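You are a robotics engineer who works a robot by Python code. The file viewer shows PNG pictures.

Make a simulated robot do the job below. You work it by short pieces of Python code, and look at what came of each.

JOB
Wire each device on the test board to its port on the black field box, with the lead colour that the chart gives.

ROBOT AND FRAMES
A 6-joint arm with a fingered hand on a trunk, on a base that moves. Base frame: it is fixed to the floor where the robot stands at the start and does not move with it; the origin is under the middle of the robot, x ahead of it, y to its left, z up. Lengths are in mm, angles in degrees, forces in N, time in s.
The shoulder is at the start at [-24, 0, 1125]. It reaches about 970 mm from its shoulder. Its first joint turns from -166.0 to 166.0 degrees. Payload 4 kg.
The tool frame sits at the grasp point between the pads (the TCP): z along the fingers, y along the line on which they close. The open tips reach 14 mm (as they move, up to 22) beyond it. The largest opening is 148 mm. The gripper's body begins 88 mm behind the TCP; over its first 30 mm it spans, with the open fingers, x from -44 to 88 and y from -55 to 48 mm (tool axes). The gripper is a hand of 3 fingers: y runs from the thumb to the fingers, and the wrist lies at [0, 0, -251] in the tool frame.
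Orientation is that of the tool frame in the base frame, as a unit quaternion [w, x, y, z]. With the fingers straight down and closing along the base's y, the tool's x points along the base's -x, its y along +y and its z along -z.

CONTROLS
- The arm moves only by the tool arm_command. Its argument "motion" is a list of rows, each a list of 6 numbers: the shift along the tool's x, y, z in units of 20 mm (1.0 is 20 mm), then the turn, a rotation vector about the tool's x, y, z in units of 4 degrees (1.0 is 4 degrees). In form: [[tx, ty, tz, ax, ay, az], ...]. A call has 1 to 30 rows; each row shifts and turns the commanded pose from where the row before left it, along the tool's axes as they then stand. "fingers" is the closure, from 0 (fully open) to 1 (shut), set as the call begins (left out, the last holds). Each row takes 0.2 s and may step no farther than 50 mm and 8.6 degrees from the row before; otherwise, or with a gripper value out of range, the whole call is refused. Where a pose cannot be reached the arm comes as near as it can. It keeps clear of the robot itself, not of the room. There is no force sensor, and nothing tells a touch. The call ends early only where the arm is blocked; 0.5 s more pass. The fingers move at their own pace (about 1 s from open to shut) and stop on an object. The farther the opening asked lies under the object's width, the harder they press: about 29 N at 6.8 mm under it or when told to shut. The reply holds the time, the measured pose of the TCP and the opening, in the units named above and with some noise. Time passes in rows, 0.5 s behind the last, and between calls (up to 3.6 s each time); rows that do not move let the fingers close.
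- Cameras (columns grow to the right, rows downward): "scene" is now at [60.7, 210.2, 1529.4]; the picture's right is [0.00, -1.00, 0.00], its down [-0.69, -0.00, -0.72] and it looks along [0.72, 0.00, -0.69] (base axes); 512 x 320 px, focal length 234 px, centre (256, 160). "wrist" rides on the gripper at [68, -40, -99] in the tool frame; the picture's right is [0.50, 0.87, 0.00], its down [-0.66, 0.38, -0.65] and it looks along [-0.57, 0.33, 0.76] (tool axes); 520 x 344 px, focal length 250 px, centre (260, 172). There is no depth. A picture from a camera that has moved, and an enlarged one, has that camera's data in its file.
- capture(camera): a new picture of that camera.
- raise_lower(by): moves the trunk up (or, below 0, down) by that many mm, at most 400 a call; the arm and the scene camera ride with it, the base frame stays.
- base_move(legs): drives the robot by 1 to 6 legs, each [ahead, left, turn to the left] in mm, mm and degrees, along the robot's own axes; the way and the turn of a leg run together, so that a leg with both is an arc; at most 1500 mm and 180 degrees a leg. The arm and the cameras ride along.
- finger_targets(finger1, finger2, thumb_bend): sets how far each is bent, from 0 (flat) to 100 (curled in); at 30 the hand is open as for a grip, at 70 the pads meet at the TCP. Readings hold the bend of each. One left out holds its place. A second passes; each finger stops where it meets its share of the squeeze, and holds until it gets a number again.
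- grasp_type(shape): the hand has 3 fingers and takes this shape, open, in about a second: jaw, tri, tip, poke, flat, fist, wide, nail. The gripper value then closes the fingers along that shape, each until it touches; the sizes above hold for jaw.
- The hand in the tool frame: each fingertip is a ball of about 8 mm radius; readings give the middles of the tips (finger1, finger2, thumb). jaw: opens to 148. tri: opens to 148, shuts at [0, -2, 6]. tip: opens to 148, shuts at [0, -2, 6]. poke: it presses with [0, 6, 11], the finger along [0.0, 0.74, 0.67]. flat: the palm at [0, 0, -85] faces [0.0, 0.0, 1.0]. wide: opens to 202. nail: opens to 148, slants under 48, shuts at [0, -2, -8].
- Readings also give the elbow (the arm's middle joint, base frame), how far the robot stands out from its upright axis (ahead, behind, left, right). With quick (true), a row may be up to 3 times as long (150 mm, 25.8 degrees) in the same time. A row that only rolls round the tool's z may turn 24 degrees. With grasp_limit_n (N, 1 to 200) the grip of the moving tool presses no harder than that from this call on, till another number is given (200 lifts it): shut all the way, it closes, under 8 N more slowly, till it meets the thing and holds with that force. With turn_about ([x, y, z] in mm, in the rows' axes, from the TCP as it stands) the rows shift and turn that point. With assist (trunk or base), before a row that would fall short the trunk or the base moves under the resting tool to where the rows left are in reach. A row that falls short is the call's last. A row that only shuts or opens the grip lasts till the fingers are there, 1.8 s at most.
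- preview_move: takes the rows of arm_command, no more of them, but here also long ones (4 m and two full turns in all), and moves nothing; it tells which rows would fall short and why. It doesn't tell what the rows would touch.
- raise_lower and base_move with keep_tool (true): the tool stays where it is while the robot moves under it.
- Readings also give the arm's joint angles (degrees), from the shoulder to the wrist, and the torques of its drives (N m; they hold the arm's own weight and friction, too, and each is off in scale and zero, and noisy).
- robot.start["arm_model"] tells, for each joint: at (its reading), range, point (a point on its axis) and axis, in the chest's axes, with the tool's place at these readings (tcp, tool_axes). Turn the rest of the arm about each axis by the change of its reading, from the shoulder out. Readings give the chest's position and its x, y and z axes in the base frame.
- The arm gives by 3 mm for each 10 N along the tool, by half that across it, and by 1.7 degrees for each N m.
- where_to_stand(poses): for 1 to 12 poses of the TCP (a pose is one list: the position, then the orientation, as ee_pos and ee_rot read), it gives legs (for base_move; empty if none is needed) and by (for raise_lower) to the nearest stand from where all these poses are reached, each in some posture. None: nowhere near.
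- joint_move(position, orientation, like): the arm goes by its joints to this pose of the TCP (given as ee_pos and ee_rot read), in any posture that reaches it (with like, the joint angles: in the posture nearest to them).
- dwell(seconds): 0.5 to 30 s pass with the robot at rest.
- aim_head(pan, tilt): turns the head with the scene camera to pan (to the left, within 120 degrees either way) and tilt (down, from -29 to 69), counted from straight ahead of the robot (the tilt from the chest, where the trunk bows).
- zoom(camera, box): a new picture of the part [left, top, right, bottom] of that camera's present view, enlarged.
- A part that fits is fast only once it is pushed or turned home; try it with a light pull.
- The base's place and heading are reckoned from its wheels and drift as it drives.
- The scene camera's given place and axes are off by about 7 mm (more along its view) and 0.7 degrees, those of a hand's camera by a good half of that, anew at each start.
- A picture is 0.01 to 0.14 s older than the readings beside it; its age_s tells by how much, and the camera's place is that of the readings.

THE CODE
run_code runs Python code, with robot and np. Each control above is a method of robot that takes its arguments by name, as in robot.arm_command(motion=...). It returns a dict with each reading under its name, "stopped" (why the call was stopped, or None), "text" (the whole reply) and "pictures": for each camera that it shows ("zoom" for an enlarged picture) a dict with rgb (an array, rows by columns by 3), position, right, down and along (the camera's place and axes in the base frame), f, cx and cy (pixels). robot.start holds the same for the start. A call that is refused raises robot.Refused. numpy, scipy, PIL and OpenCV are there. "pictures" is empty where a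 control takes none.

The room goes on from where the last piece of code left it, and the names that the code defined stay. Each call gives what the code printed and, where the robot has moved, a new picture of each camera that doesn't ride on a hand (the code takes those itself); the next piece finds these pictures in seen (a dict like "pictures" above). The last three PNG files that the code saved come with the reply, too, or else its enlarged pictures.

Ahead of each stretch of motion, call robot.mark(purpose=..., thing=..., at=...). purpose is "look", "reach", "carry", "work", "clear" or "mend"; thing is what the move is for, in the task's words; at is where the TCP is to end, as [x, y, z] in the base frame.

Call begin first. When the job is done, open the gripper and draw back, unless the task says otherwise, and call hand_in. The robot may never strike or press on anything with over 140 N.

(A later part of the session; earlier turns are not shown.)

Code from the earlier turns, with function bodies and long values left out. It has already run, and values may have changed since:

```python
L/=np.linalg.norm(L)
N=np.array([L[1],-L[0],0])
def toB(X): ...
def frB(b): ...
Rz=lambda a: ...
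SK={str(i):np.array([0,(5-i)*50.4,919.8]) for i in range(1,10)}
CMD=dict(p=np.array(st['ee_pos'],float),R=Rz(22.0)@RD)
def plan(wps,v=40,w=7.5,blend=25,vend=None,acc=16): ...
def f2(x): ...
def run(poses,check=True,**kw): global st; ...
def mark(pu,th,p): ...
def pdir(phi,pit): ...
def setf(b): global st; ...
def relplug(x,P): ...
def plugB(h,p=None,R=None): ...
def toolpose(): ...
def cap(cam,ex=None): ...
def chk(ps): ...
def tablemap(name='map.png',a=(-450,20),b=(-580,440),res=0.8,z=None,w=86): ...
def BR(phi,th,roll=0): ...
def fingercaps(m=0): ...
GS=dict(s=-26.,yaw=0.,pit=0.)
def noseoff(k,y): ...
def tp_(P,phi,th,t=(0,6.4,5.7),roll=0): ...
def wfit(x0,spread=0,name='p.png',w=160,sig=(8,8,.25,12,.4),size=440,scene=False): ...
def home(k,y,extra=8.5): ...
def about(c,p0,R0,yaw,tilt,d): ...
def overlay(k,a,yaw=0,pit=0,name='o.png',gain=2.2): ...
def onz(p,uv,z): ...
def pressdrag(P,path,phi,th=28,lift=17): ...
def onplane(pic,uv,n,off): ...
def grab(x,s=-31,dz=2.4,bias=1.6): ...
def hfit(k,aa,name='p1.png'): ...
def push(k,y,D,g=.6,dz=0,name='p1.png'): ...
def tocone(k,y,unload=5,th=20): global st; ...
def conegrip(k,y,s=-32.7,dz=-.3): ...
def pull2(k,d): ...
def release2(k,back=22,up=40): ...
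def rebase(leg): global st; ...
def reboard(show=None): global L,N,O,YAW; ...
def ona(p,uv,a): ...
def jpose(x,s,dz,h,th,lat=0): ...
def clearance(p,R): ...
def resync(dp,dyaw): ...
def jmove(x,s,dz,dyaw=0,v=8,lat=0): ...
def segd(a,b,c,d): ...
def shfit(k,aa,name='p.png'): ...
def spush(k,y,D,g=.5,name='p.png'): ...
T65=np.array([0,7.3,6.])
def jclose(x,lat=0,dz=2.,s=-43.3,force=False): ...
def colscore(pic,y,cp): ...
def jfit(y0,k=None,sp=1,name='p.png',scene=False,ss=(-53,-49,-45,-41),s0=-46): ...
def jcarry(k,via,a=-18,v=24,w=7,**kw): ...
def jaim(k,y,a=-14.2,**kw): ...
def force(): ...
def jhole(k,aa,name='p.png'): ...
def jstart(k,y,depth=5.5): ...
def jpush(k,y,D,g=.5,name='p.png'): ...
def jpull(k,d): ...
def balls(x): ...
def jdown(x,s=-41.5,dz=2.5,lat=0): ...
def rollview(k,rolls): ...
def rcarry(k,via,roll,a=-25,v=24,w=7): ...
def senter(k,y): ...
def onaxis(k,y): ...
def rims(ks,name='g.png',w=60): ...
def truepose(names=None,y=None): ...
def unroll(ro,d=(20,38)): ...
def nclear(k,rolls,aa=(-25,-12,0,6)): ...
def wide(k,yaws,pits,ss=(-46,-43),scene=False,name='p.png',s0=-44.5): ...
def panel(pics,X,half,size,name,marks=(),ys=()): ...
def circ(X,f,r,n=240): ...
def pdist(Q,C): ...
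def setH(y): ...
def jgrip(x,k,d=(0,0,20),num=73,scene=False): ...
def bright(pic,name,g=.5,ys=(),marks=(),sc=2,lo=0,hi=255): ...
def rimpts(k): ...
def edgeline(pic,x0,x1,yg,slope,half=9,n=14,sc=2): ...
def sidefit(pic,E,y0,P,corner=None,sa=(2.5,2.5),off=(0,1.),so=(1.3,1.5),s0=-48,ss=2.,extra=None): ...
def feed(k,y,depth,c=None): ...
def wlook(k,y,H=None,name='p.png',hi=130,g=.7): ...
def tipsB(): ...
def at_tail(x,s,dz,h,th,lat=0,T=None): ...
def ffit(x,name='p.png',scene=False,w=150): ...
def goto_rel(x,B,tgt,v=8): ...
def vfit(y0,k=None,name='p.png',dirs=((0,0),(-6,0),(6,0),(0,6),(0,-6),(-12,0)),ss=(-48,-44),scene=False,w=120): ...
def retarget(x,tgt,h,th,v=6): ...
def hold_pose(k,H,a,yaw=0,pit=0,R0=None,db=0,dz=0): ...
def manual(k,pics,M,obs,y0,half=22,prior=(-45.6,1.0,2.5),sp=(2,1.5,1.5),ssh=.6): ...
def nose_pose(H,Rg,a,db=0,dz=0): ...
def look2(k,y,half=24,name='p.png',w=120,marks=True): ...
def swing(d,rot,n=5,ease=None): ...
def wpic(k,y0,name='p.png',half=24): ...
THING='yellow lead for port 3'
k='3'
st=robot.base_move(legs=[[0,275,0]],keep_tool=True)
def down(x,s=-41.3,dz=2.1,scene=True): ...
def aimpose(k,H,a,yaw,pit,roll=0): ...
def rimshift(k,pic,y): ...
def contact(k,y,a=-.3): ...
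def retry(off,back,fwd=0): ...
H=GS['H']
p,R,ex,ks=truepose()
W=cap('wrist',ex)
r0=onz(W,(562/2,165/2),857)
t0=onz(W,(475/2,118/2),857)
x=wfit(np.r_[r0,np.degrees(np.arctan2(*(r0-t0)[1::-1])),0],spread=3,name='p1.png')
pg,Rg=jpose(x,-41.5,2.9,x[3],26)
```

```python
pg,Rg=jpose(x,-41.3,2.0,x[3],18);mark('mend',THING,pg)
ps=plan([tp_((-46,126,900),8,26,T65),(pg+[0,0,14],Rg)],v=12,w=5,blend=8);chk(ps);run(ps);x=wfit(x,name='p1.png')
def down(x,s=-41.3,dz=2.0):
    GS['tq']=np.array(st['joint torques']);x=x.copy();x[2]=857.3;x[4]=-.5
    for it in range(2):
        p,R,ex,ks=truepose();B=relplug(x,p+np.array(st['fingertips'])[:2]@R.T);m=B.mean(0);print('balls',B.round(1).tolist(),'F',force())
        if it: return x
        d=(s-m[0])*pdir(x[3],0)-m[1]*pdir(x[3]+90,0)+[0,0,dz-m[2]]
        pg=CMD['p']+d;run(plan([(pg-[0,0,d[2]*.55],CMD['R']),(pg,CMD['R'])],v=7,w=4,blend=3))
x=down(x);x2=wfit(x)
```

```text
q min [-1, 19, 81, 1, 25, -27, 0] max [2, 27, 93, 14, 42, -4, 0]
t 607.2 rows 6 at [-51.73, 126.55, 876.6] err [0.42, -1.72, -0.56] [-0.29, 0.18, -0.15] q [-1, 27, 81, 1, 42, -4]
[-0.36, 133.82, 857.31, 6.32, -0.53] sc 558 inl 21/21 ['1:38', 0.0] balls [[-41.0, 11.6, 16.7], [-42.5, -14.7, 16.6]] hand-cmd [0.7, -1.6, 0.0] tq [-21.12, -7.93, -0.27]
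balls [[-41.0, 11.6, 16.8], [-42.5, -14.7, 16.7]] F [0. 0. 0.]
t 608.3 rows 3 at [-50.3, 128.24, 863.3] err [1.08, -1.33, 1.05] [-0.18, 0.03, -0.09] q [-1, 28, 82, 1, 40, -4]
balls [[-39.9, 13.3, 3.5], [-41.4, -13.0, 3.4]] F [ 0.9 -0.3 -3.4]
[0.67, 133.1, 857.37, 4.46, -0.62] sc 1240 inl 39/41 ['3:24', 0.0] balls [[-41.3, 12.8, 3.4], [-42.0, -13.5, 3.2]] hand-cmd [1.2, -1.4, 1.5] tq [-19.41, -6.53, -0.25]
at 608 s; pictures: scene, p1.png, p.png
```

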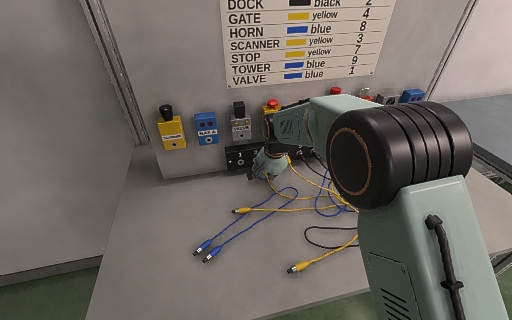

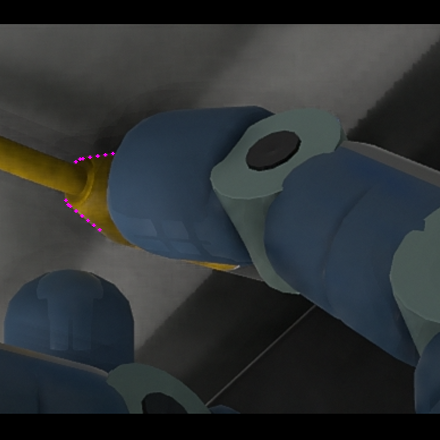

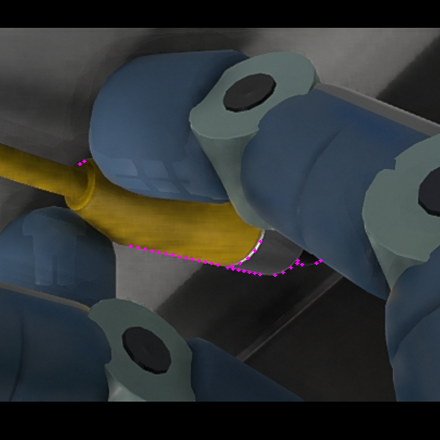

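```python
run([(CMD['p']+[0,0,-.7],CMD['R'])]);setf([73,73,None]);print(force());mark('carry',THING,frB(SK[k]+[-62,0,0]))
p,R=toolpose();xx=np.r_[x2[:4],-1];H=((frB(xx[:3])-p)@R,pdir(*xx[3:5])@R);TJ=np.array(st['fingertips'])[:2].mean(0);P0=toB(CMD['p']+CMD['R']@TJ)
ps=plan([tp_(P0+[-12,0,3],4,18,TJ),tp_(P0+[-26,-2,7],4,18,TJ),tp_((-76,115,885),2,19,TJ),tp_((-72,104,908),0,20,TJ)],v=11,w=5,blend=7);chk(ps);run(ps);p,R=toolpose();print(st['fingertips'],st['bend'])
y=vfit(plugB(H,p,R),k,dirs=((0,0),(0,-8),(6,0),(-6,-6),(6,-8)),ss=(-47,),name='p1.png');pics,M=look2(k,y,half=22);Xc=frB(y[:3])-10*pdir(*y[3:5])
```

```text
t 609.0 rows 1 at [-50.64, 128.49, 863.5] err [0.75, -0.71, 2.26] [-0.32, -0.14, -0.17] q [-1, 28, 82, 1, 40, -4]
bend [68.0, 69.0, 100.0] tips [[10.8, 4.7, 6.0], [-8.6, 5.3, 6.0], [0.1, 27.8, -39.1]] 
[-1.5 -2.2 -7.8]
q min [-1, 20, 84, 1, 38, -4, 0] max [1, 27, 90, 1, 40, -2, 0]
t 613.6 rows 8 at [-77.84, 101.46, 910.3] err [1.2, -1.09, -1.31] [-0.09, 0.34, -0.04] q [1, 20, 88, 1, 41, -2]
[[7.3, -1.1, 5.2], [-1.8, -1.6, 3.2], [-0.5, 28.7, -39.9]] [71.0, 73.0, 100.0]
['2:48', 0.01] sc [282, 209, -3, -5] inl 17/20 sd [2.6, 1.96, 2.62, 2.64, 4.31] balls [[-45.4, -0.6, 5.1], [-45.5, -9.7, 6.9]] in hand: yaw -4.9 tilt 11.1 | ang [-5.0, 8.6] ring [-30.99, 0.87, 3.92] nose [-20.15, -0.07, 5.56] [[7.3, -1.1, 5.2], [-1.8, -1.6, 3.2]] [71.0, 73.0, 100.0]
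['2:48', 0.01] ring [-30.99, 0.87, 3.92] [-5.   8.6] nose [-20.15, -0.07, 5.56]
at 614 s; pictures: scene, p1.png, p.png
```

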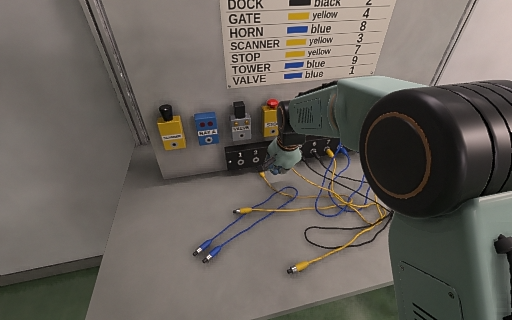

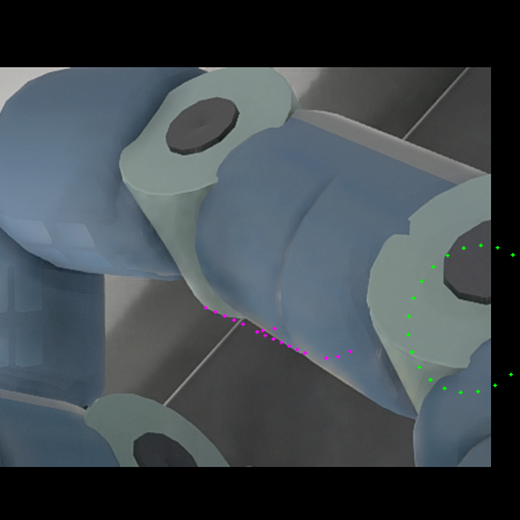

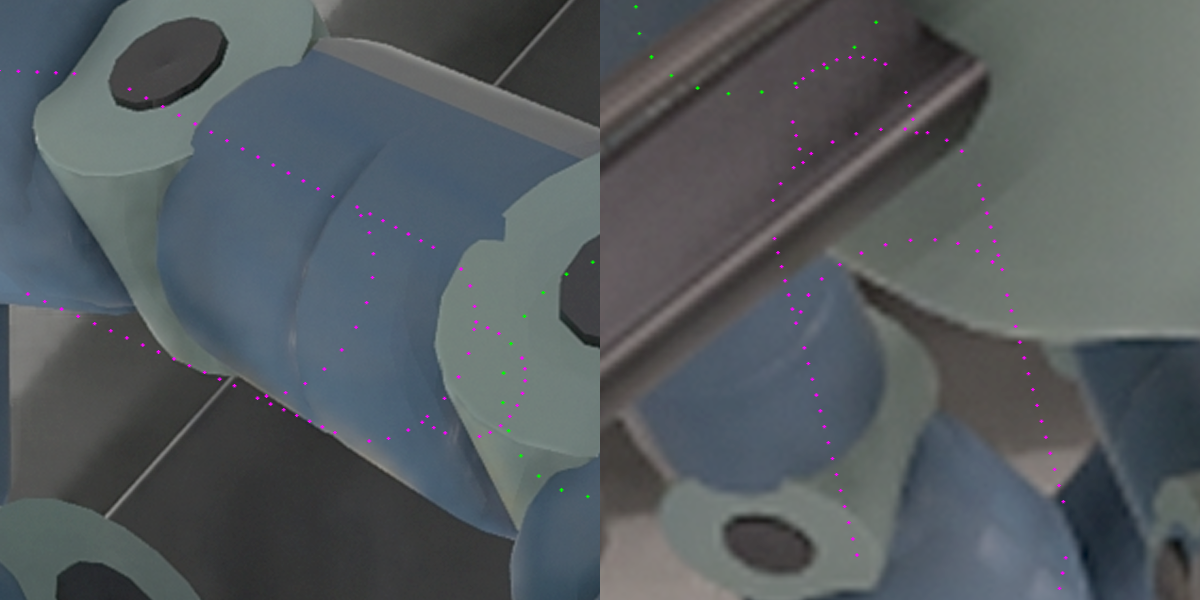

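```python
setf([66,66,None]);p,R,ex,ks=truepose();W=cap('wrist',ex);bright(W,'w.png',g=.8)
x=wfit(np.r_[-15,132,857.3,4,0],spread=5,name='p1.png',scene=True)
```

```text
bend [66.0, 66.0, 100.0] tips [[12.6, 6.7, 5.8], [-12.2, 6.8, 6.0], [-0.5, 28.7, -39.9]] 
[-19.53, 124.95, 857.26, -5.13, -0.7] sc 794 inl 81/86 ['2:37', 0.01] balls [[-48.8, -15.7, 50.3], [-46.4, -40.4, 50.2]] hand-cmd [1.5, -1.9, -0.6] tq [-19.2, -8.04, -0.33]
at 615 s; pictures: scene, w.png, p1.png
```

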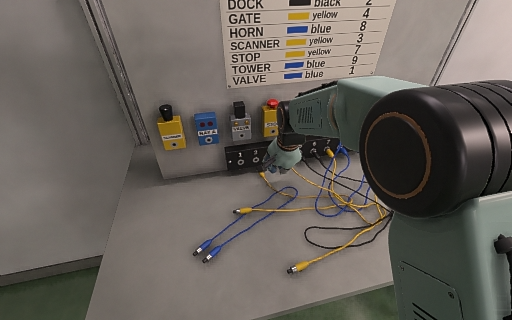

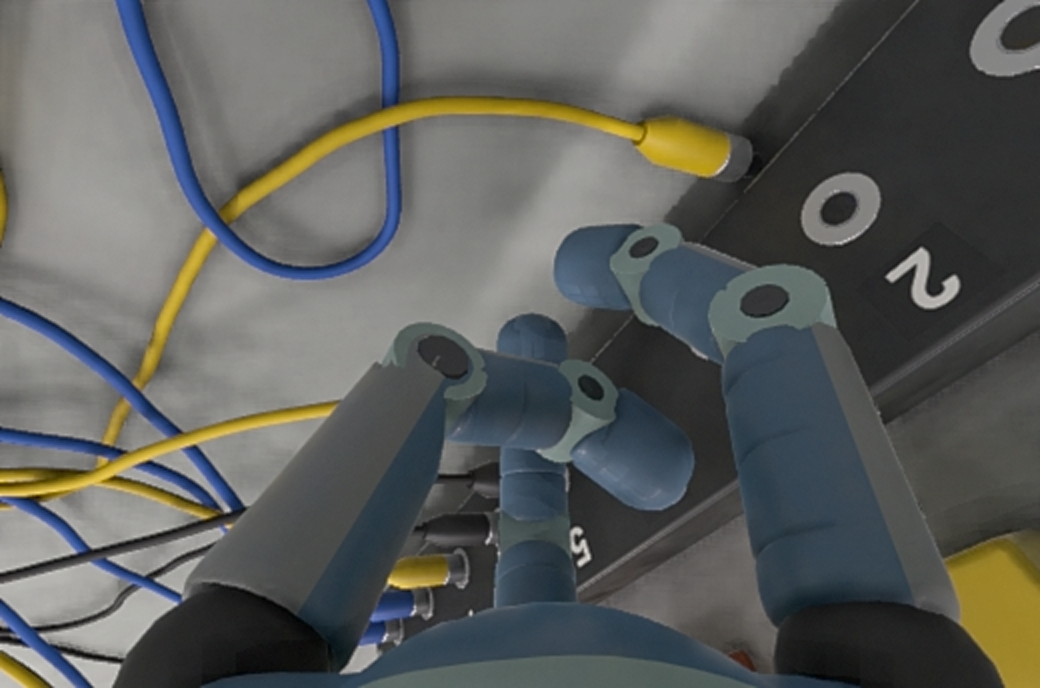

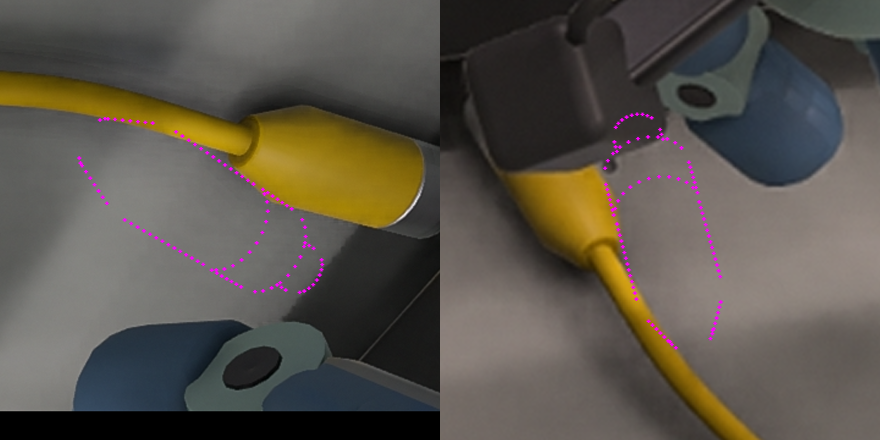

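```python
r0=onz(W,(742/2,160/2),857);t0=onz(W,(640/2,133/2),857);print(r0,t0)
x=wfit(np.r_[r0,np.degrees(np.arctan2(*(r0-t0)[1::-1])),0],spread=3,name='p1.png',scene=True)
pg,Rg=jpose(x,-41.5,2.9,x[3],28);p,R=toolpose();print([toB(pg+Rg@((c[1]-p)@R)).round().tolist() for c in fingercaps(0)])
```

```text
[  8.  147.4 857. ] [-38.8 139.1 857. ]
[3.83, 146.12, 857.6, 9.18, -0.23] sc 3968 inl 155/160 ['2:36', 0.01] balls [[-77.2, -20.5, 50.2], [-81.0, -45.0, 50.1]] hand-cmd [1.5, -1.9, -0.6] tq [-19.2, -8.04, -0.33]
[[-48.0, 186.0, 909.0], [-43.0, 165.0, 879.0], [-40.0, 152.0, 860.0], [-33.0, 93.0, 909.0], [-34.0, 114.0, 879.0], [-36.0, 127.0, 860.0], [-83.0, 132.0, 881.0], [-49.0, 138.0, 891.0], [-40.0, 139.0, 911.0]]
at 615 s; pictures: p1.png
```

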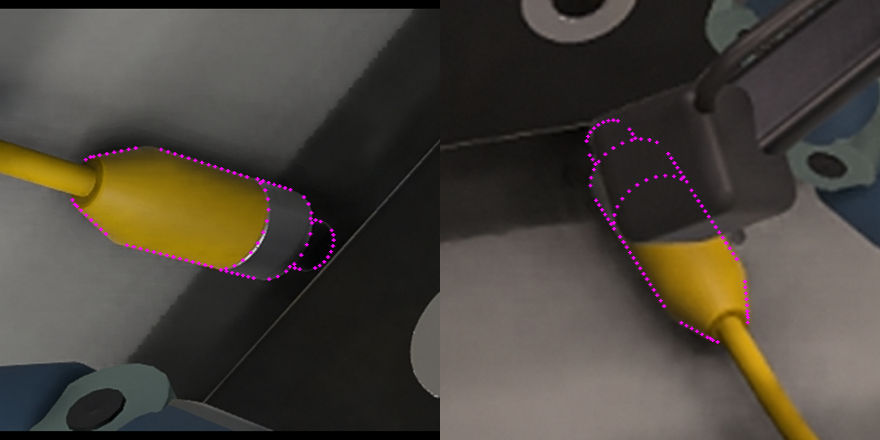

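```python
pg,Rg=jpose(x,-41.3,2.6,x[3],28);mark('mend',THING,pg)
ps=plan([tp_((-52,130,895),7,26,T65),(pg+[0,0,13],Rg)],v=14,w=5,blend=8);chk(ps);run(ps)
xs=x.copy();x=down(x,dz=2.6);x2=wfit(xs)
```

```text
q min [-1, 20, 89, 2, 26, -15, 0] max [1, 24, 91, 9, 38, -4, 0]
t 616.3 rows 6 at [-46.1, 136.58, 874.1] err [0.07, -1.61, -0.55] [-0.04, 0.29, -0.13] q [-1, 24, 91, 8, 26, -15]
balls [[-42.1, 10.7, 15.2], [-42.0, -14.1, 15.0]] F [0. 0. 0.]
t 617.2 rows 2 at [-44.17, 138.17, 863.0] err [0.88, -1.46, 0.26] [0.01, 0.2, -0.24] q [-1, 25, 91, 9, 25, -15]
balls [[-39.2, 13.0, 3.3], [-40.3, -12.6, 3.8]] F [-1.1  0.1 -1.2]
[3.34, 147.02, 857.31, 11.01, -0.55] sc 1077 inl 34/34 ['1:39', '3:35', 0.01] balls [[-38.5, 13.2, 3.2], [-40.4, -12.3, 3.7]] hand-cmd [-0.0, -1.7, 0.4] tq [-18.94, -6.52, -0.16]
at 617 s; pictures: scene, p.png
```

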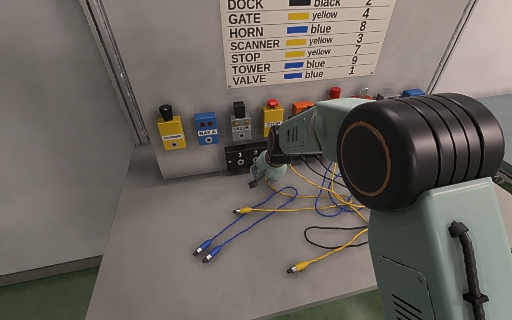

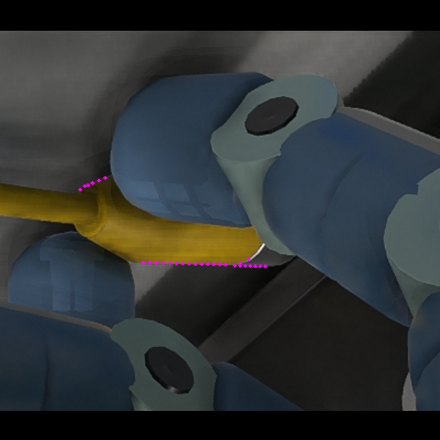

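```python
run([(CMD['p']-2.2*pdir(x[3],0)+[0,0,-.7],CMD['R'])]);p,R,ex,ks=truepose();print(relplug(x2,p+np.array(st['fingertips'])[:2]@R.T).round(1).tolist(),force())
setf([100,100,None]);print(force());mark('carry',THING,frB(SK[k]+[-62,0,0]))
p,R=toolpose();xx=np.r_[x2[:4],-1];H=((frB(xx[:3])-p)@R,pdir(*xx[3:5])@R);TJ=np.array(st['fingertips'])[:2].mean(0);P0=toB(CMD['p']+CMD['R']@TJ)
run(plan([tp_(P0+[-13,-3,3.5],9,28,TJ),tp_(P0+[-26,-7,9],7,28,TJ)],v=8,w=5,blend=7));p,R=toolpose();print(st['fingertips'],st['bend'])
y=vfit(plugB(H,p,R),dirs=((0,0),(0,-8),(6,0),(-6,-6),(-12,-6)),ss=(-47,));bright(cap('wrist'),'w.png',g=.8)
```

```text
t 618.1 rows 1 at [-47.23, 137.25, 860.6] err [1.06, -2.04, -0.63] [-0.08, -0.01, -0.23] q [-1, 24, 92, 9, 24, -15]
[[-39.5, 13.4, 4.8], [-41.3, -13.4, 3.5]] [-1.1  0.1 -2.9]
bend [70.0, 70.0, 100.0] tips [[8.8, 3.2, 2.9], [-9.1, 5.1, 3.4], [0.0, 27.3, -39.9]] 
[-1.3  0.5 -2.7]
t 620.6 rows 4 at [-72.81, 131.77, 870.2] err [1.45, -0.77, 0.01] [0.03, 0.05, -0.13] q [-1, 20, 98, 7, 22, -12]
[[8.7, 4.4, 3.3], [-8.4, 0.8, 1.8], [-0.5, 28.2, -40.9]] [70.0, 71.0, 100.0]
['1:43', 0.0] sc [1184, 724, 722, 715] inl 34/34 sd [2.3, 0.92, 1.15, 0.89, 0.95] balls [[-46.3, 7.2, 3.3], [-48.4, -10.2, 2.8]] in hand: yaw -5.8 tilt 31.0 | ang [1.0, -3.1] [-21.91, 135.05, 863.99] [[8.7, 4.4, 3.3], [-8.4, 0.8, 1.8]] [70.0, 71.0, 100.0]
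at 621 s; pictures: scene, p.png, w.png
```

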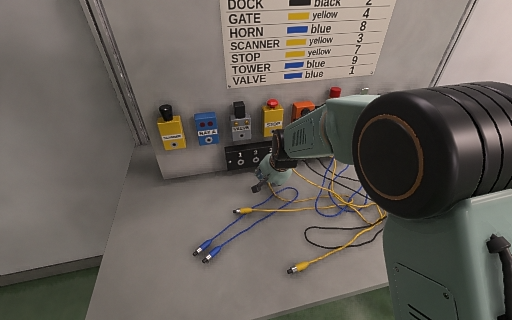

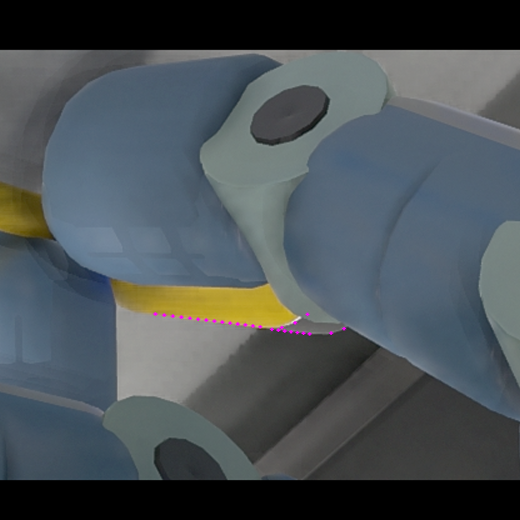

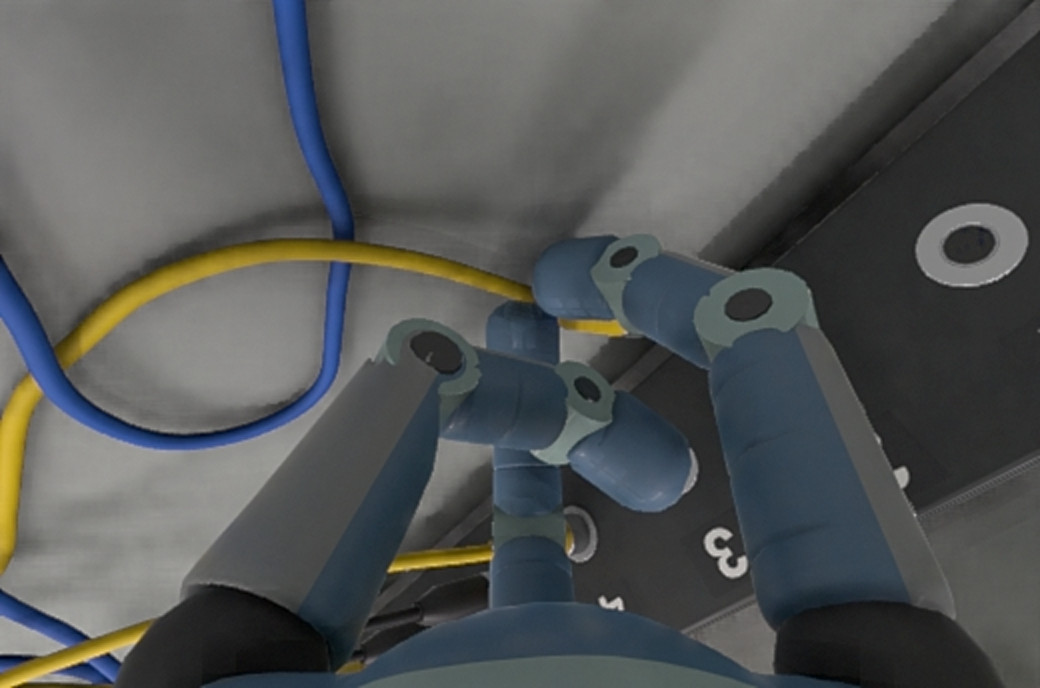

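```python
H=GS['H'];Rg=BR(4,17,-5);f=(Rg@H[1])@Rz(YAW);print(np.degrees(np.arctan2(f[1],f[0])),np.degrees(np.arcsin(f[2])))
pg=frB(SK[k]+[-9,1,0])-Rg@(H[0]+10.9*H[1]);ps=plan([(pg-7*N+8*L+[0,0,-18],BR(5,22,-2)),(pg,Rg)],v=11,w=5,blend=9);chk(ps);run(ps);p,R=toolpose();print(st['fingertips'],st['bend'])
y=vfit(plugB(H,p,R),k,dirs=((0,0),(0,-8),(6,0),(-6,-6),(0,6)),ss=(-47,),name='p1.png');pics,M=look2(k,y,half=22);Xc=frB(y[:3])-10*pdir(*y[3:5])
```

```text
-3.230966662778136 -13.390720830219093
q min [-1, 20, 82, -6, 26, -10, 0] max [0, 22, 96, 5, 47, -1, 0]
t 622.4 rows 6 at [-68.7, 105.99, 921.7] err [-0.29, -0.85, -0.51] [0.02, -0.15, 0.02] q [-1, 22, 82, -6, 47, -1]
[[8.7, 4.4, 3.3], [-8.4, 0.8, 1.8], [-0.5, 28.2, -40.9]] [71.0, 71.0, 100.0]
['1:37', '2:40', 0.03] sc [1179, 1151, 900, 900] inl 36/36 sd [2.16, 1.3, 1.51, 1.1, 0.97] balls [[-45.2, 7.8, 2.3], [-47.2, -9.6, 3.8]] in hand: yaw -6.3 tilt 27.5 | ang [-3.3, -9.7] ring [-21.0, -0.03, 6.45] nose [-10.18, -0.65, 4.6] [[8.7, 4.4, 3.3], [-8.4, 0.8, 1.8]] [71.0, 71.0, 100.0]
['1:39', '2:39', 0.03] ring [-21.0, -0.03, 6.45] [-3.3 -9.7] nose [-10.18, -0.65, 4.6]
at 626 s; pictures: scene, p1.png, p.png
```

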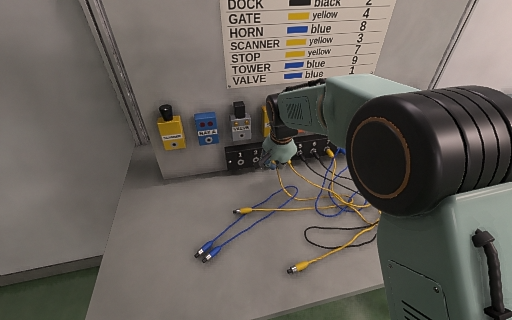

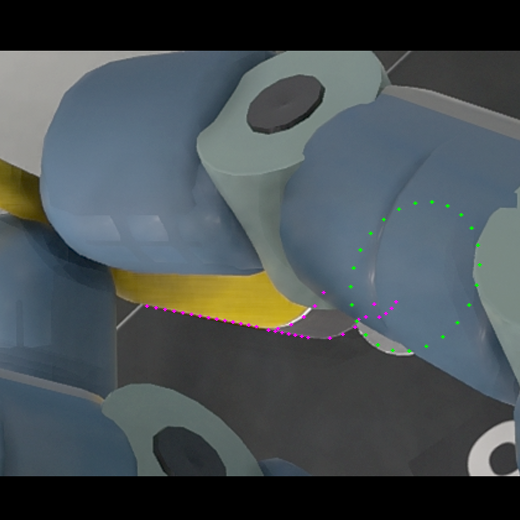

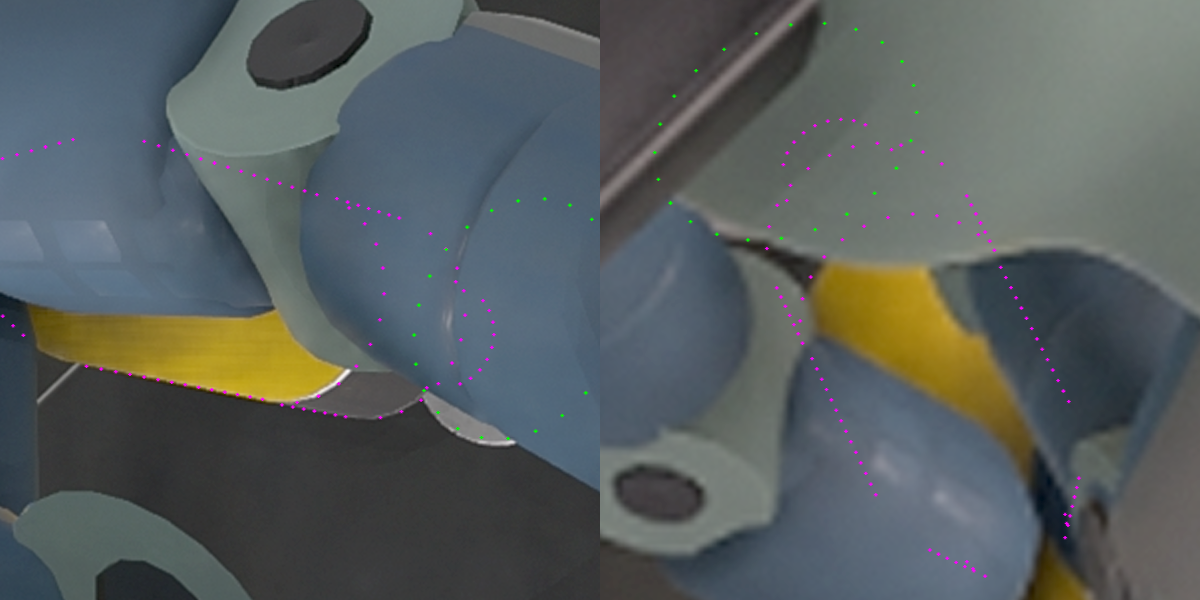

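```python
obs=[dict(side=[(90,367),(170,381),(260,397)],rear=[(349,371),(335,386),(312,398)],front=[(418,399),(400,411),(380,417)],rim=[(428,402),(450,427),(480,441),(510,443)]),dict(rear=[(226,263),(217,277),(211,293)])]
y=manual(k,pics,M,obs,y,half=22,prior=(-46.5,-.7,3.0),sp=(1.5,1.5,1.5));H=GS['H'];o=noseoff(k,y);GS['tq']=np.array(st['joint torques']);mark('work',THING,CMD['p']+(11-o[0])*N)
p0=CMD['p'].copy();R0=CMD['R'];c=-o[1]*L-[0,0,o[2]]
run([(p0+(-3.5-o[0])*.5*N+c*.6,R0),(p0+(-3.5-o[0])*N+c,R0)]);p,R,ex,ks=truepose();y0=plugB(H,p,R);print('rigid',f2(noseoff(k,y0)),force())
y=vfit(y0,k,dirs=((0,0),),ss=(-47,),name='p1.png');pics,M=look2(k,y0,half=22);Xc=frB(y0[:3])-10*pdir(*y0[3:5])
```

```text
['1:38', '2:39', 0.02] ring [-20.5, -0.23, 5.6] ang [ -3.4 -10. ] nose [-9.69, -0.88, 3.69] shift [ 0.   0.3  0.3 -0. ] rms 0.3 sd [1.  0.7 0.8 1.3 0.9] P [-46.9  -0.9   3.6]
in hand yaw -6.4 tilt 27.8
t 626.2 rows 2 at [-63.39, 106.88, 917.4] err [-1.01, -0.8, -1.28] [0.03, -0.17, 0.04] q [-1, 23, 81, -6, 47, 0]
rigid [-4.34, -0.07, -0.69] [ 0.4  0.2 -0. ]
['1:37', '2:39', 0.04] sc [1161, 526] inl 36/36 sd [2.2, 1.34, 1.56, 1.16, 1.01] balls [[-46.2, 7.6, 2.1], [-48.0, -9.8, 3.6]] in hand: yaw -7.1 tilt 28.9 | ang [-4.3, -11.0] ring [-15.02, 0.12, 1.07] nose [-4.25, -0.69, -1.02] [[8.7, 4.4, 3.3], [-8.4, 0.8, 1.8]] [71.0, 71.0, 100.0]
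['1:37', '2:38', 0.04] ring [-15.16, 0.58, 1.21] [ -3.4 -10. ] nose [-4.34, -0.07, -0.69]
at 628 s; pictures: scene, p1.png, p.png
```

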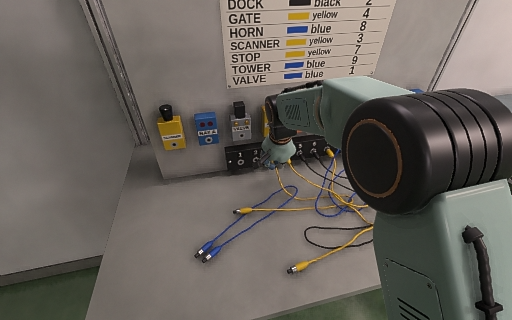

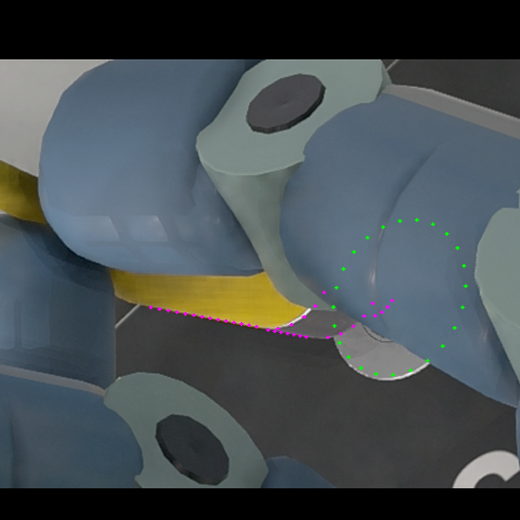

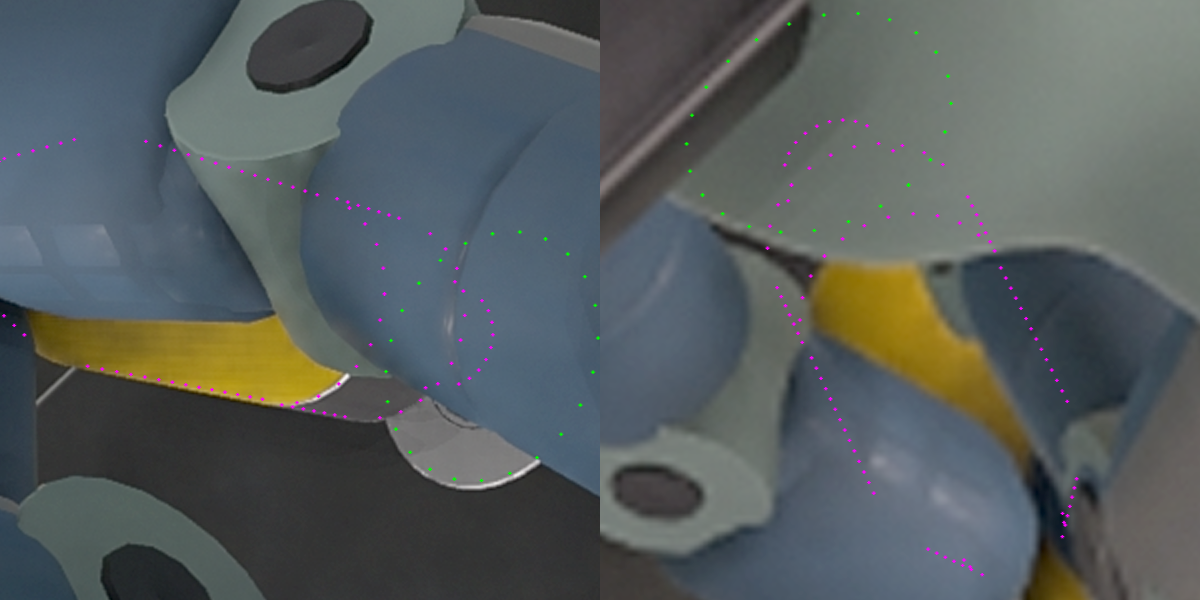

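```python
p0=CMD['p'].copy();R0=CMD['R'];c=.1*L+[0,0,1.1]
run([(p0+1.5*N+c,R0),(p0+4*N+c,R0),(p0+6.8*N+c-[0,0,.2],R0)]);p,R,ex,ks=truepose();y0=plugB(H,p,R);print('rigid',f2(noseoff(k,y0)),force(),st['fingertips'])
y=vfit(y0,k,dirs=((0,0),),ss=(-47,),name='p1.png')
```

```text
t 628.8 rows 3 at [-57.61, 105.96, 918.7] err [-1.67, -2.16, 0.05] [0.09, -0.09, 0.04] q [-1, 24, 79, -5, 48, -1]
rigid [2.21, -0.49, 1.64] [ 3.7  0.1 -0.4] [[8.5, 2.0, 2.1], [-8.5, 0.2, 2.0], [0.7, 27.7, -41.1]]
['1:34', '2:34', 0.02] sc [1106, 16] inl 35/35 sd [2.17, 1.35, 1.59, 1.25, 1.04] balls [[-46.7, 7.6, 2.5], [-46.6, -9.4, 3.5]] in hand: yaw -5.6 tilt 29.1 | ang [-2.7, -11.4] ring [-10.52, 0.55, 3.16] nose [0.25, 0.05, 0.99] [[8.5, 2.0, 2.1], [-8.5, 0.2, 2.0]] [71.0, 71.0, 100.0]
at 629 s; pictures: scene, p1.png
```

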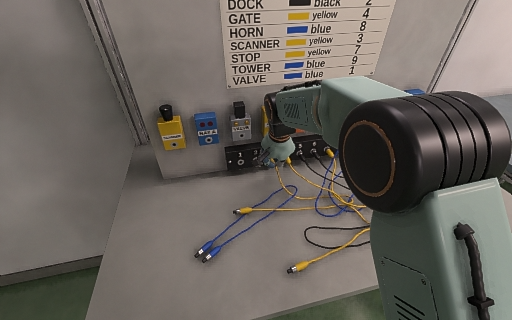

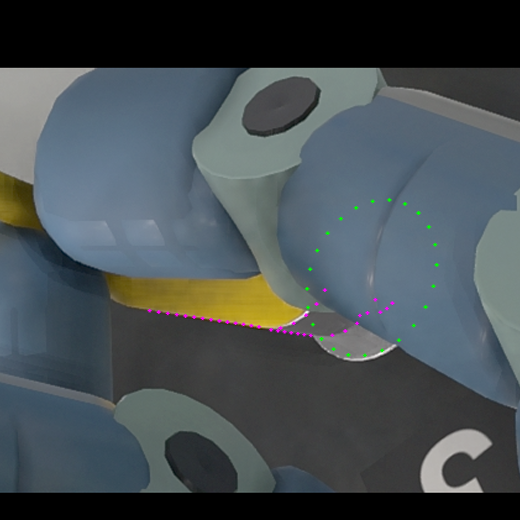

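```python
pics,M=look2(k,y,half=16,w=87);Xc=frB(y[:3])-10*pdir(*y[3:5])
```

```text
['1:34', '2:33', 0.03] ring [-10.52, 0.55, 3.16] [ -2.7 -11.4] nose [0.25, 0.05, 0.99]
at 629 s; pictures: p.png
```

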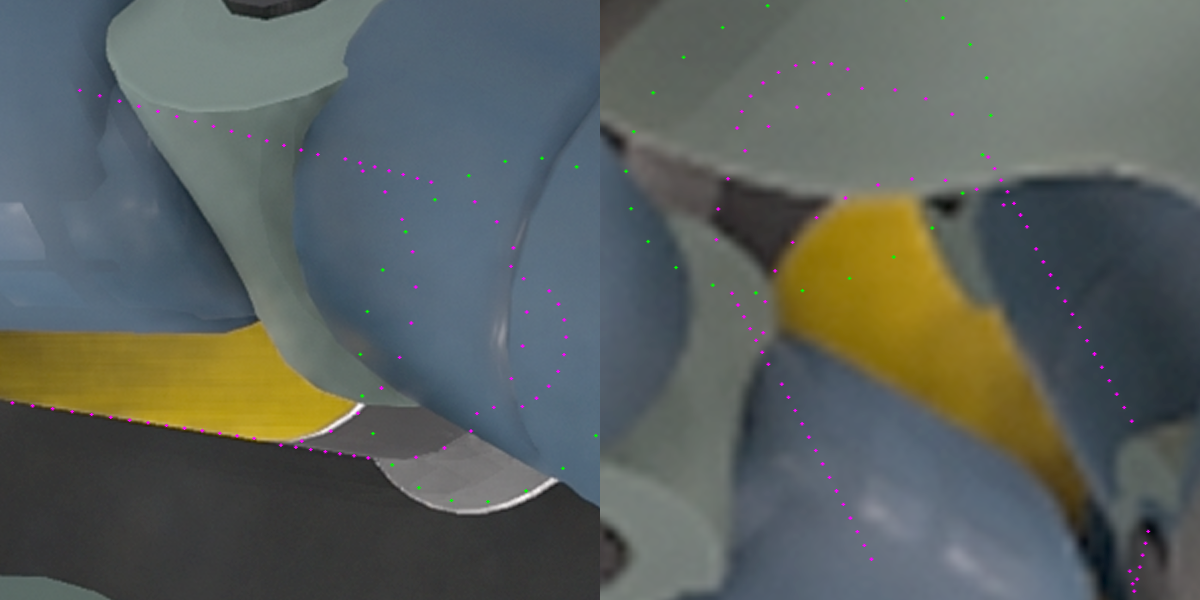

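```python
obs=[dict(side=[(20,404),(120,420),(220,436),(330,453)],rear=[(362,407),(345,423),(320,435)],front=[(470,432),(448,449),(420,459)],rim=[(380,466),(400,490),(435,508),(475,513),(520,503),(553,483)]),dict(rear=[(243,199),(217,217),(192,243),(176,275)],front=[(126,183),(118,208)],rim=[(29,150)])]
for pr in ((-46.9,-.9,3.6),):
    y1=manual(k,pics,M,obs,y,half=16,prior=pr,sp=(3,2.5,2.5))
    y1=manual(k,pics,M,obs,y,half=16,prior=pr,sp=(1,1,1))
```

```text
['1:34', '2:34', 0.03] ring [-9.23, 0.21, 1.98] ang [ -2.5 -10.9] nose [1.56, -0.27, -0.09] shift [-0.3  0.6  0.1 -0.3] rms 0.27 sd [1.  0.5 0.7 0.8 0.7] P [-48.1  -0.5   4.3]
in hand yaw -5.5 tilt 28.5
['1:36', '2:33', 0.03] ring [-9.9, 0.49, 2.4] ang [ -2.8 -11. ] nose [0.89, -0.04, 0.3] shift [-0.2  0.6  0.1 -0.3] rms 0.3 sd [0.6 0.3 0.4 0.7 0.6] P [-47.4  -1.    3.9]
in hand yaw -5.7 tilt 28.7
at 629 s; pictures: 7919_zoom.png, 7921_zoom.png, 7923_zoom.png
```

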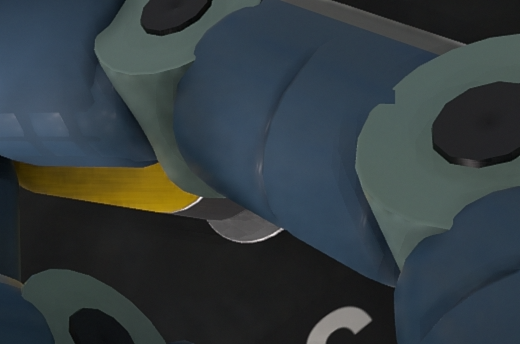

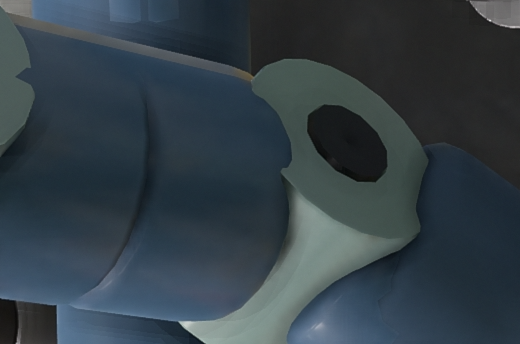

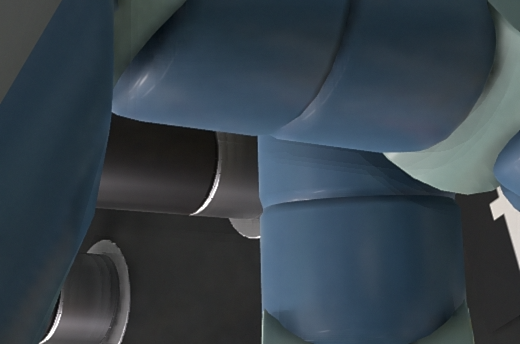

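```python
p,R,ex,ks=truepose();print(f2(toB(p+R@np.array(st['fingertips'])[:2].mean(0))-SK[k]))
swing((5,-1.8,-11),(5,8,1));pics,M=wpic(k,np.r_[SK[k]+[-5,0,0],0,0])
```

```text
[-55.68, 1.74, 15.32]
t 631.1 rows 5 at [-51.87, 104.42, 906.8] err [-0.97, -1.6, -1.4] [-0.08, 0.27, -0.37] q [2, 22, 88, 4, 34, -8]
[[8.3, -0.5, 2.1], [-8.4, -2.9, 1.5], [0.7, 27.7, -41.1]] [72.0, 72.0, 100.0] F [ 7.1 -0.3 -0.7]
['2:45', 0.0] P [-52.01, -0.14, 0.6]
at 631 s; pictures: scene, p.png
```

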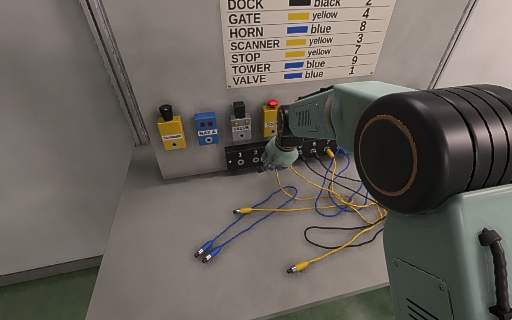

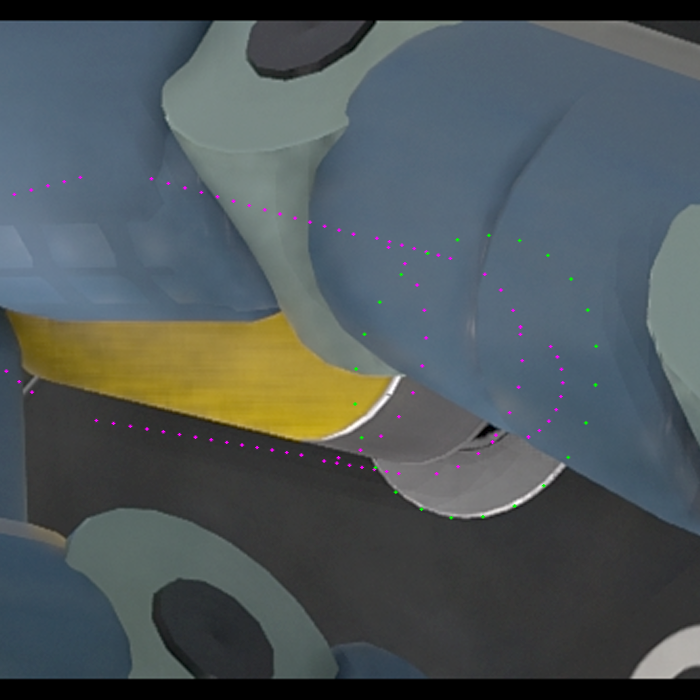

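```python
swing((12,-.5,3),(0,1,0),n=4);pics,M=wpic(k,np.r_[SK[k]+[-.3,0,0],0,0])
```

```text
t 632.1 rows 4 at [-43.59, 103.04, 910.4] err [-4.69, -2.17, -0.61] [0.14, 0.42, -0.34] q [2, 22, 86, 4, 34, -8]
[[10.4, -3.1, 0.7], [-10.3, -5.3, 0.9], [0.1, 28.0, -40.4]] [72.0, 72.0, 100.0] F [12.7  0.1 -0. ]
['2:37', 0.0] P [-46.43, -1.27, 4.18]
at 632 s; pictures: scene, p.png
```

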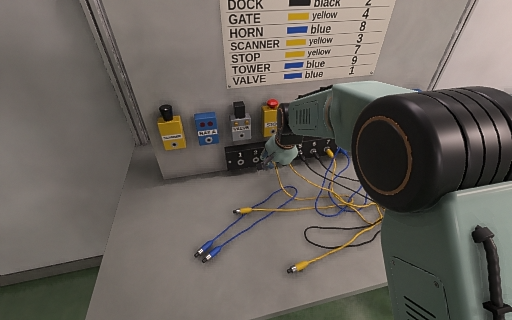

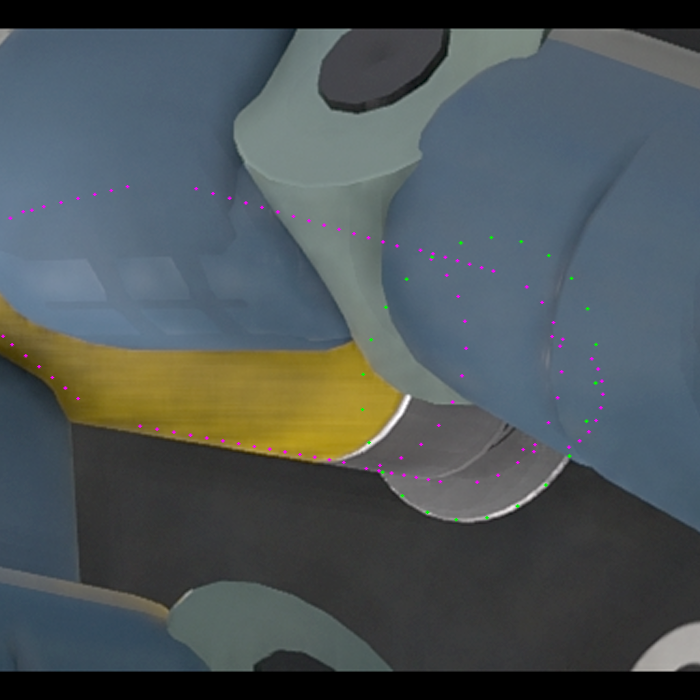

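```python
swing((9,.5,-.7),(0,1,0),n=3);pics,M=wpic(k,np.r_[SK[k]+[-.3,0,0],0,0]);print([toB(c[1]).round().tolist() for c in fingercaps(0)])
```

```text
t 633.3 rows 3 at [-34.44, 103.57, 909.9] err [-4.48, -2.32, -0.13] [-0.07, 0.4, -0.3] q [2, 23, 85, 4, 33, -8]
[[10.7, -4.3, 1.7], [-11.1, -6.7, 0.2], [0.1, 28.0, -40.4]] [71.0, 72.0, 100.0] F [14.8 -0.3 -1.7]
['2:51', '5:23', 0.03] P [-39.13, -0.54, 3.84]
[[-31.0, 149.0, 954.0], [-35.0, 132.0, 921.0], [-38.0, 114.0, 907.0], [-25.0, 61.0, 955.0], [-32.0, 74.0, 920.0], [-39.0, 92.0, 907.0], [-71.0, 101.0, 930.0], [-36.0, 104.0, 940.0], [-27.0, 105.0, 959.0]]
at 633 s; pictures: scene, p.png
```

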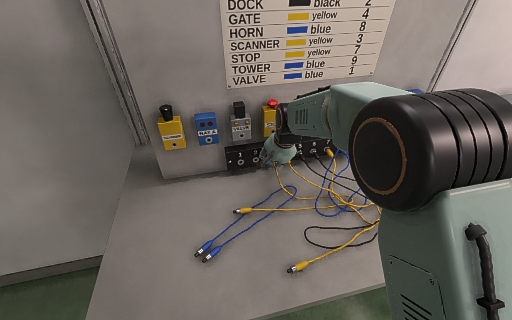

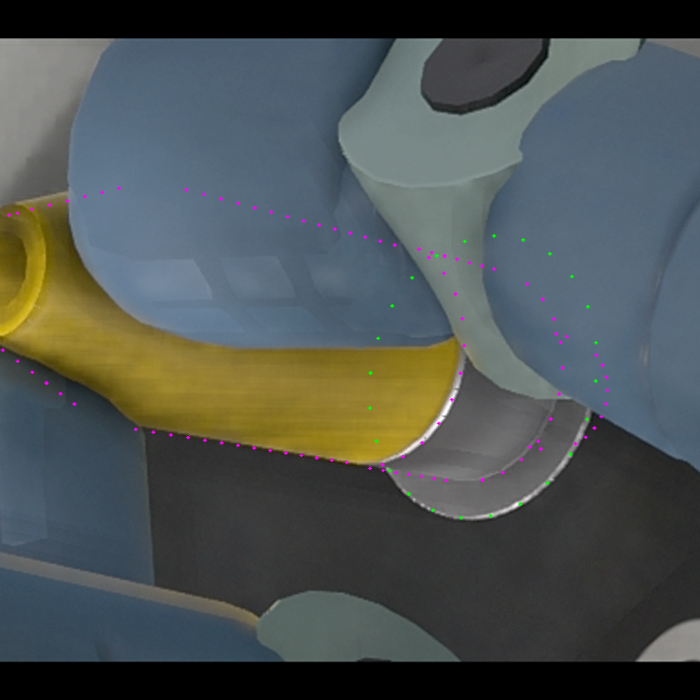

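```python
def pulltest(k,d,extra=1.2):
    p0=CMD['p'].copy();R0=CMD['R'];run([(p0+extra*N,R0)]*int(extra>0)+[(p0-N*d*u,R0) for u in (.15,.45,.75,1)]);print(st['fingertips'],st['bend'],'F',force());return wpic(k,np.r_[SK[k]+[-.3,0,0],0,0])
pics,M=pulltest(k,23)
```

```text
t 634.7 rows 5 at [-51.93, 104.55, 911.4] err [0.9, -1.49, 0.92] [-0.03, -0.01, -0.31] q [2, 20, 90, 4, 31, -8]
[[7.7, 4.6, 2.7], [-9.5, 1.9, 3.4], [0.5, 27.9, -38.9]] [70.0, 71.0, 100.0] F [ 1.5  0.6 -1.5]
['2:43', 0.0] P [-47.45, -0.79, 5.97]
at 635 s; pictures: scene, p.png
```

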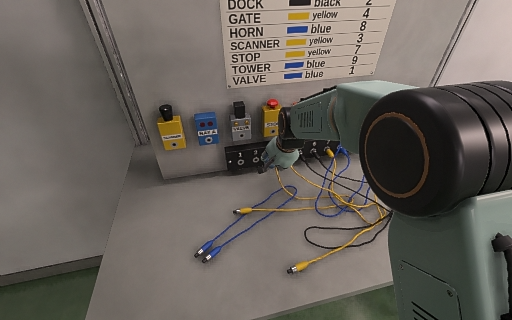

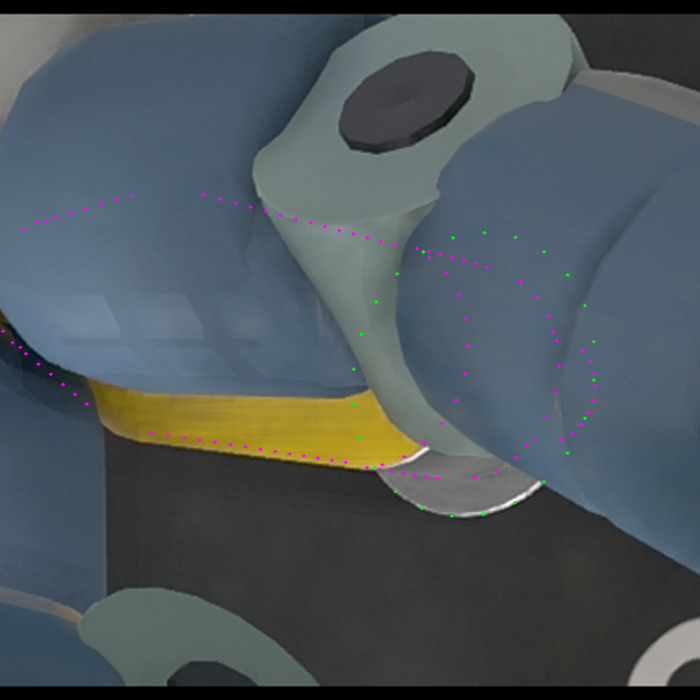

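```python
swing((-8,0,-2),(0,0,0),n=3);pics,M=wpic(k,np.r_[SK[k]+[-.3,0,0],0,0]);tablemap('map.png',a=(-400,20),b=(-100,450),res=.7)
```

```text
t 635.8 rows 3 at [-60.6, 104.15, 908.3] err [0.22, -1.76, -0.07] [-0.03, -0.06, -0.31] q [2, 19, 92, 4, 29, -9]
[[5.2, 5.7, 1.0], [-1.7, -3.2, -2.8], [0.2, 27.7, -38.7]] [72.0, 75.0, 100.0] F [ 0.7 -0.3 -2.4]
['1:42', '2:52', 0.02] P [-60.75, 1.53, 5.86]
at 636 s; pictures: scene, p.png, map.png
```

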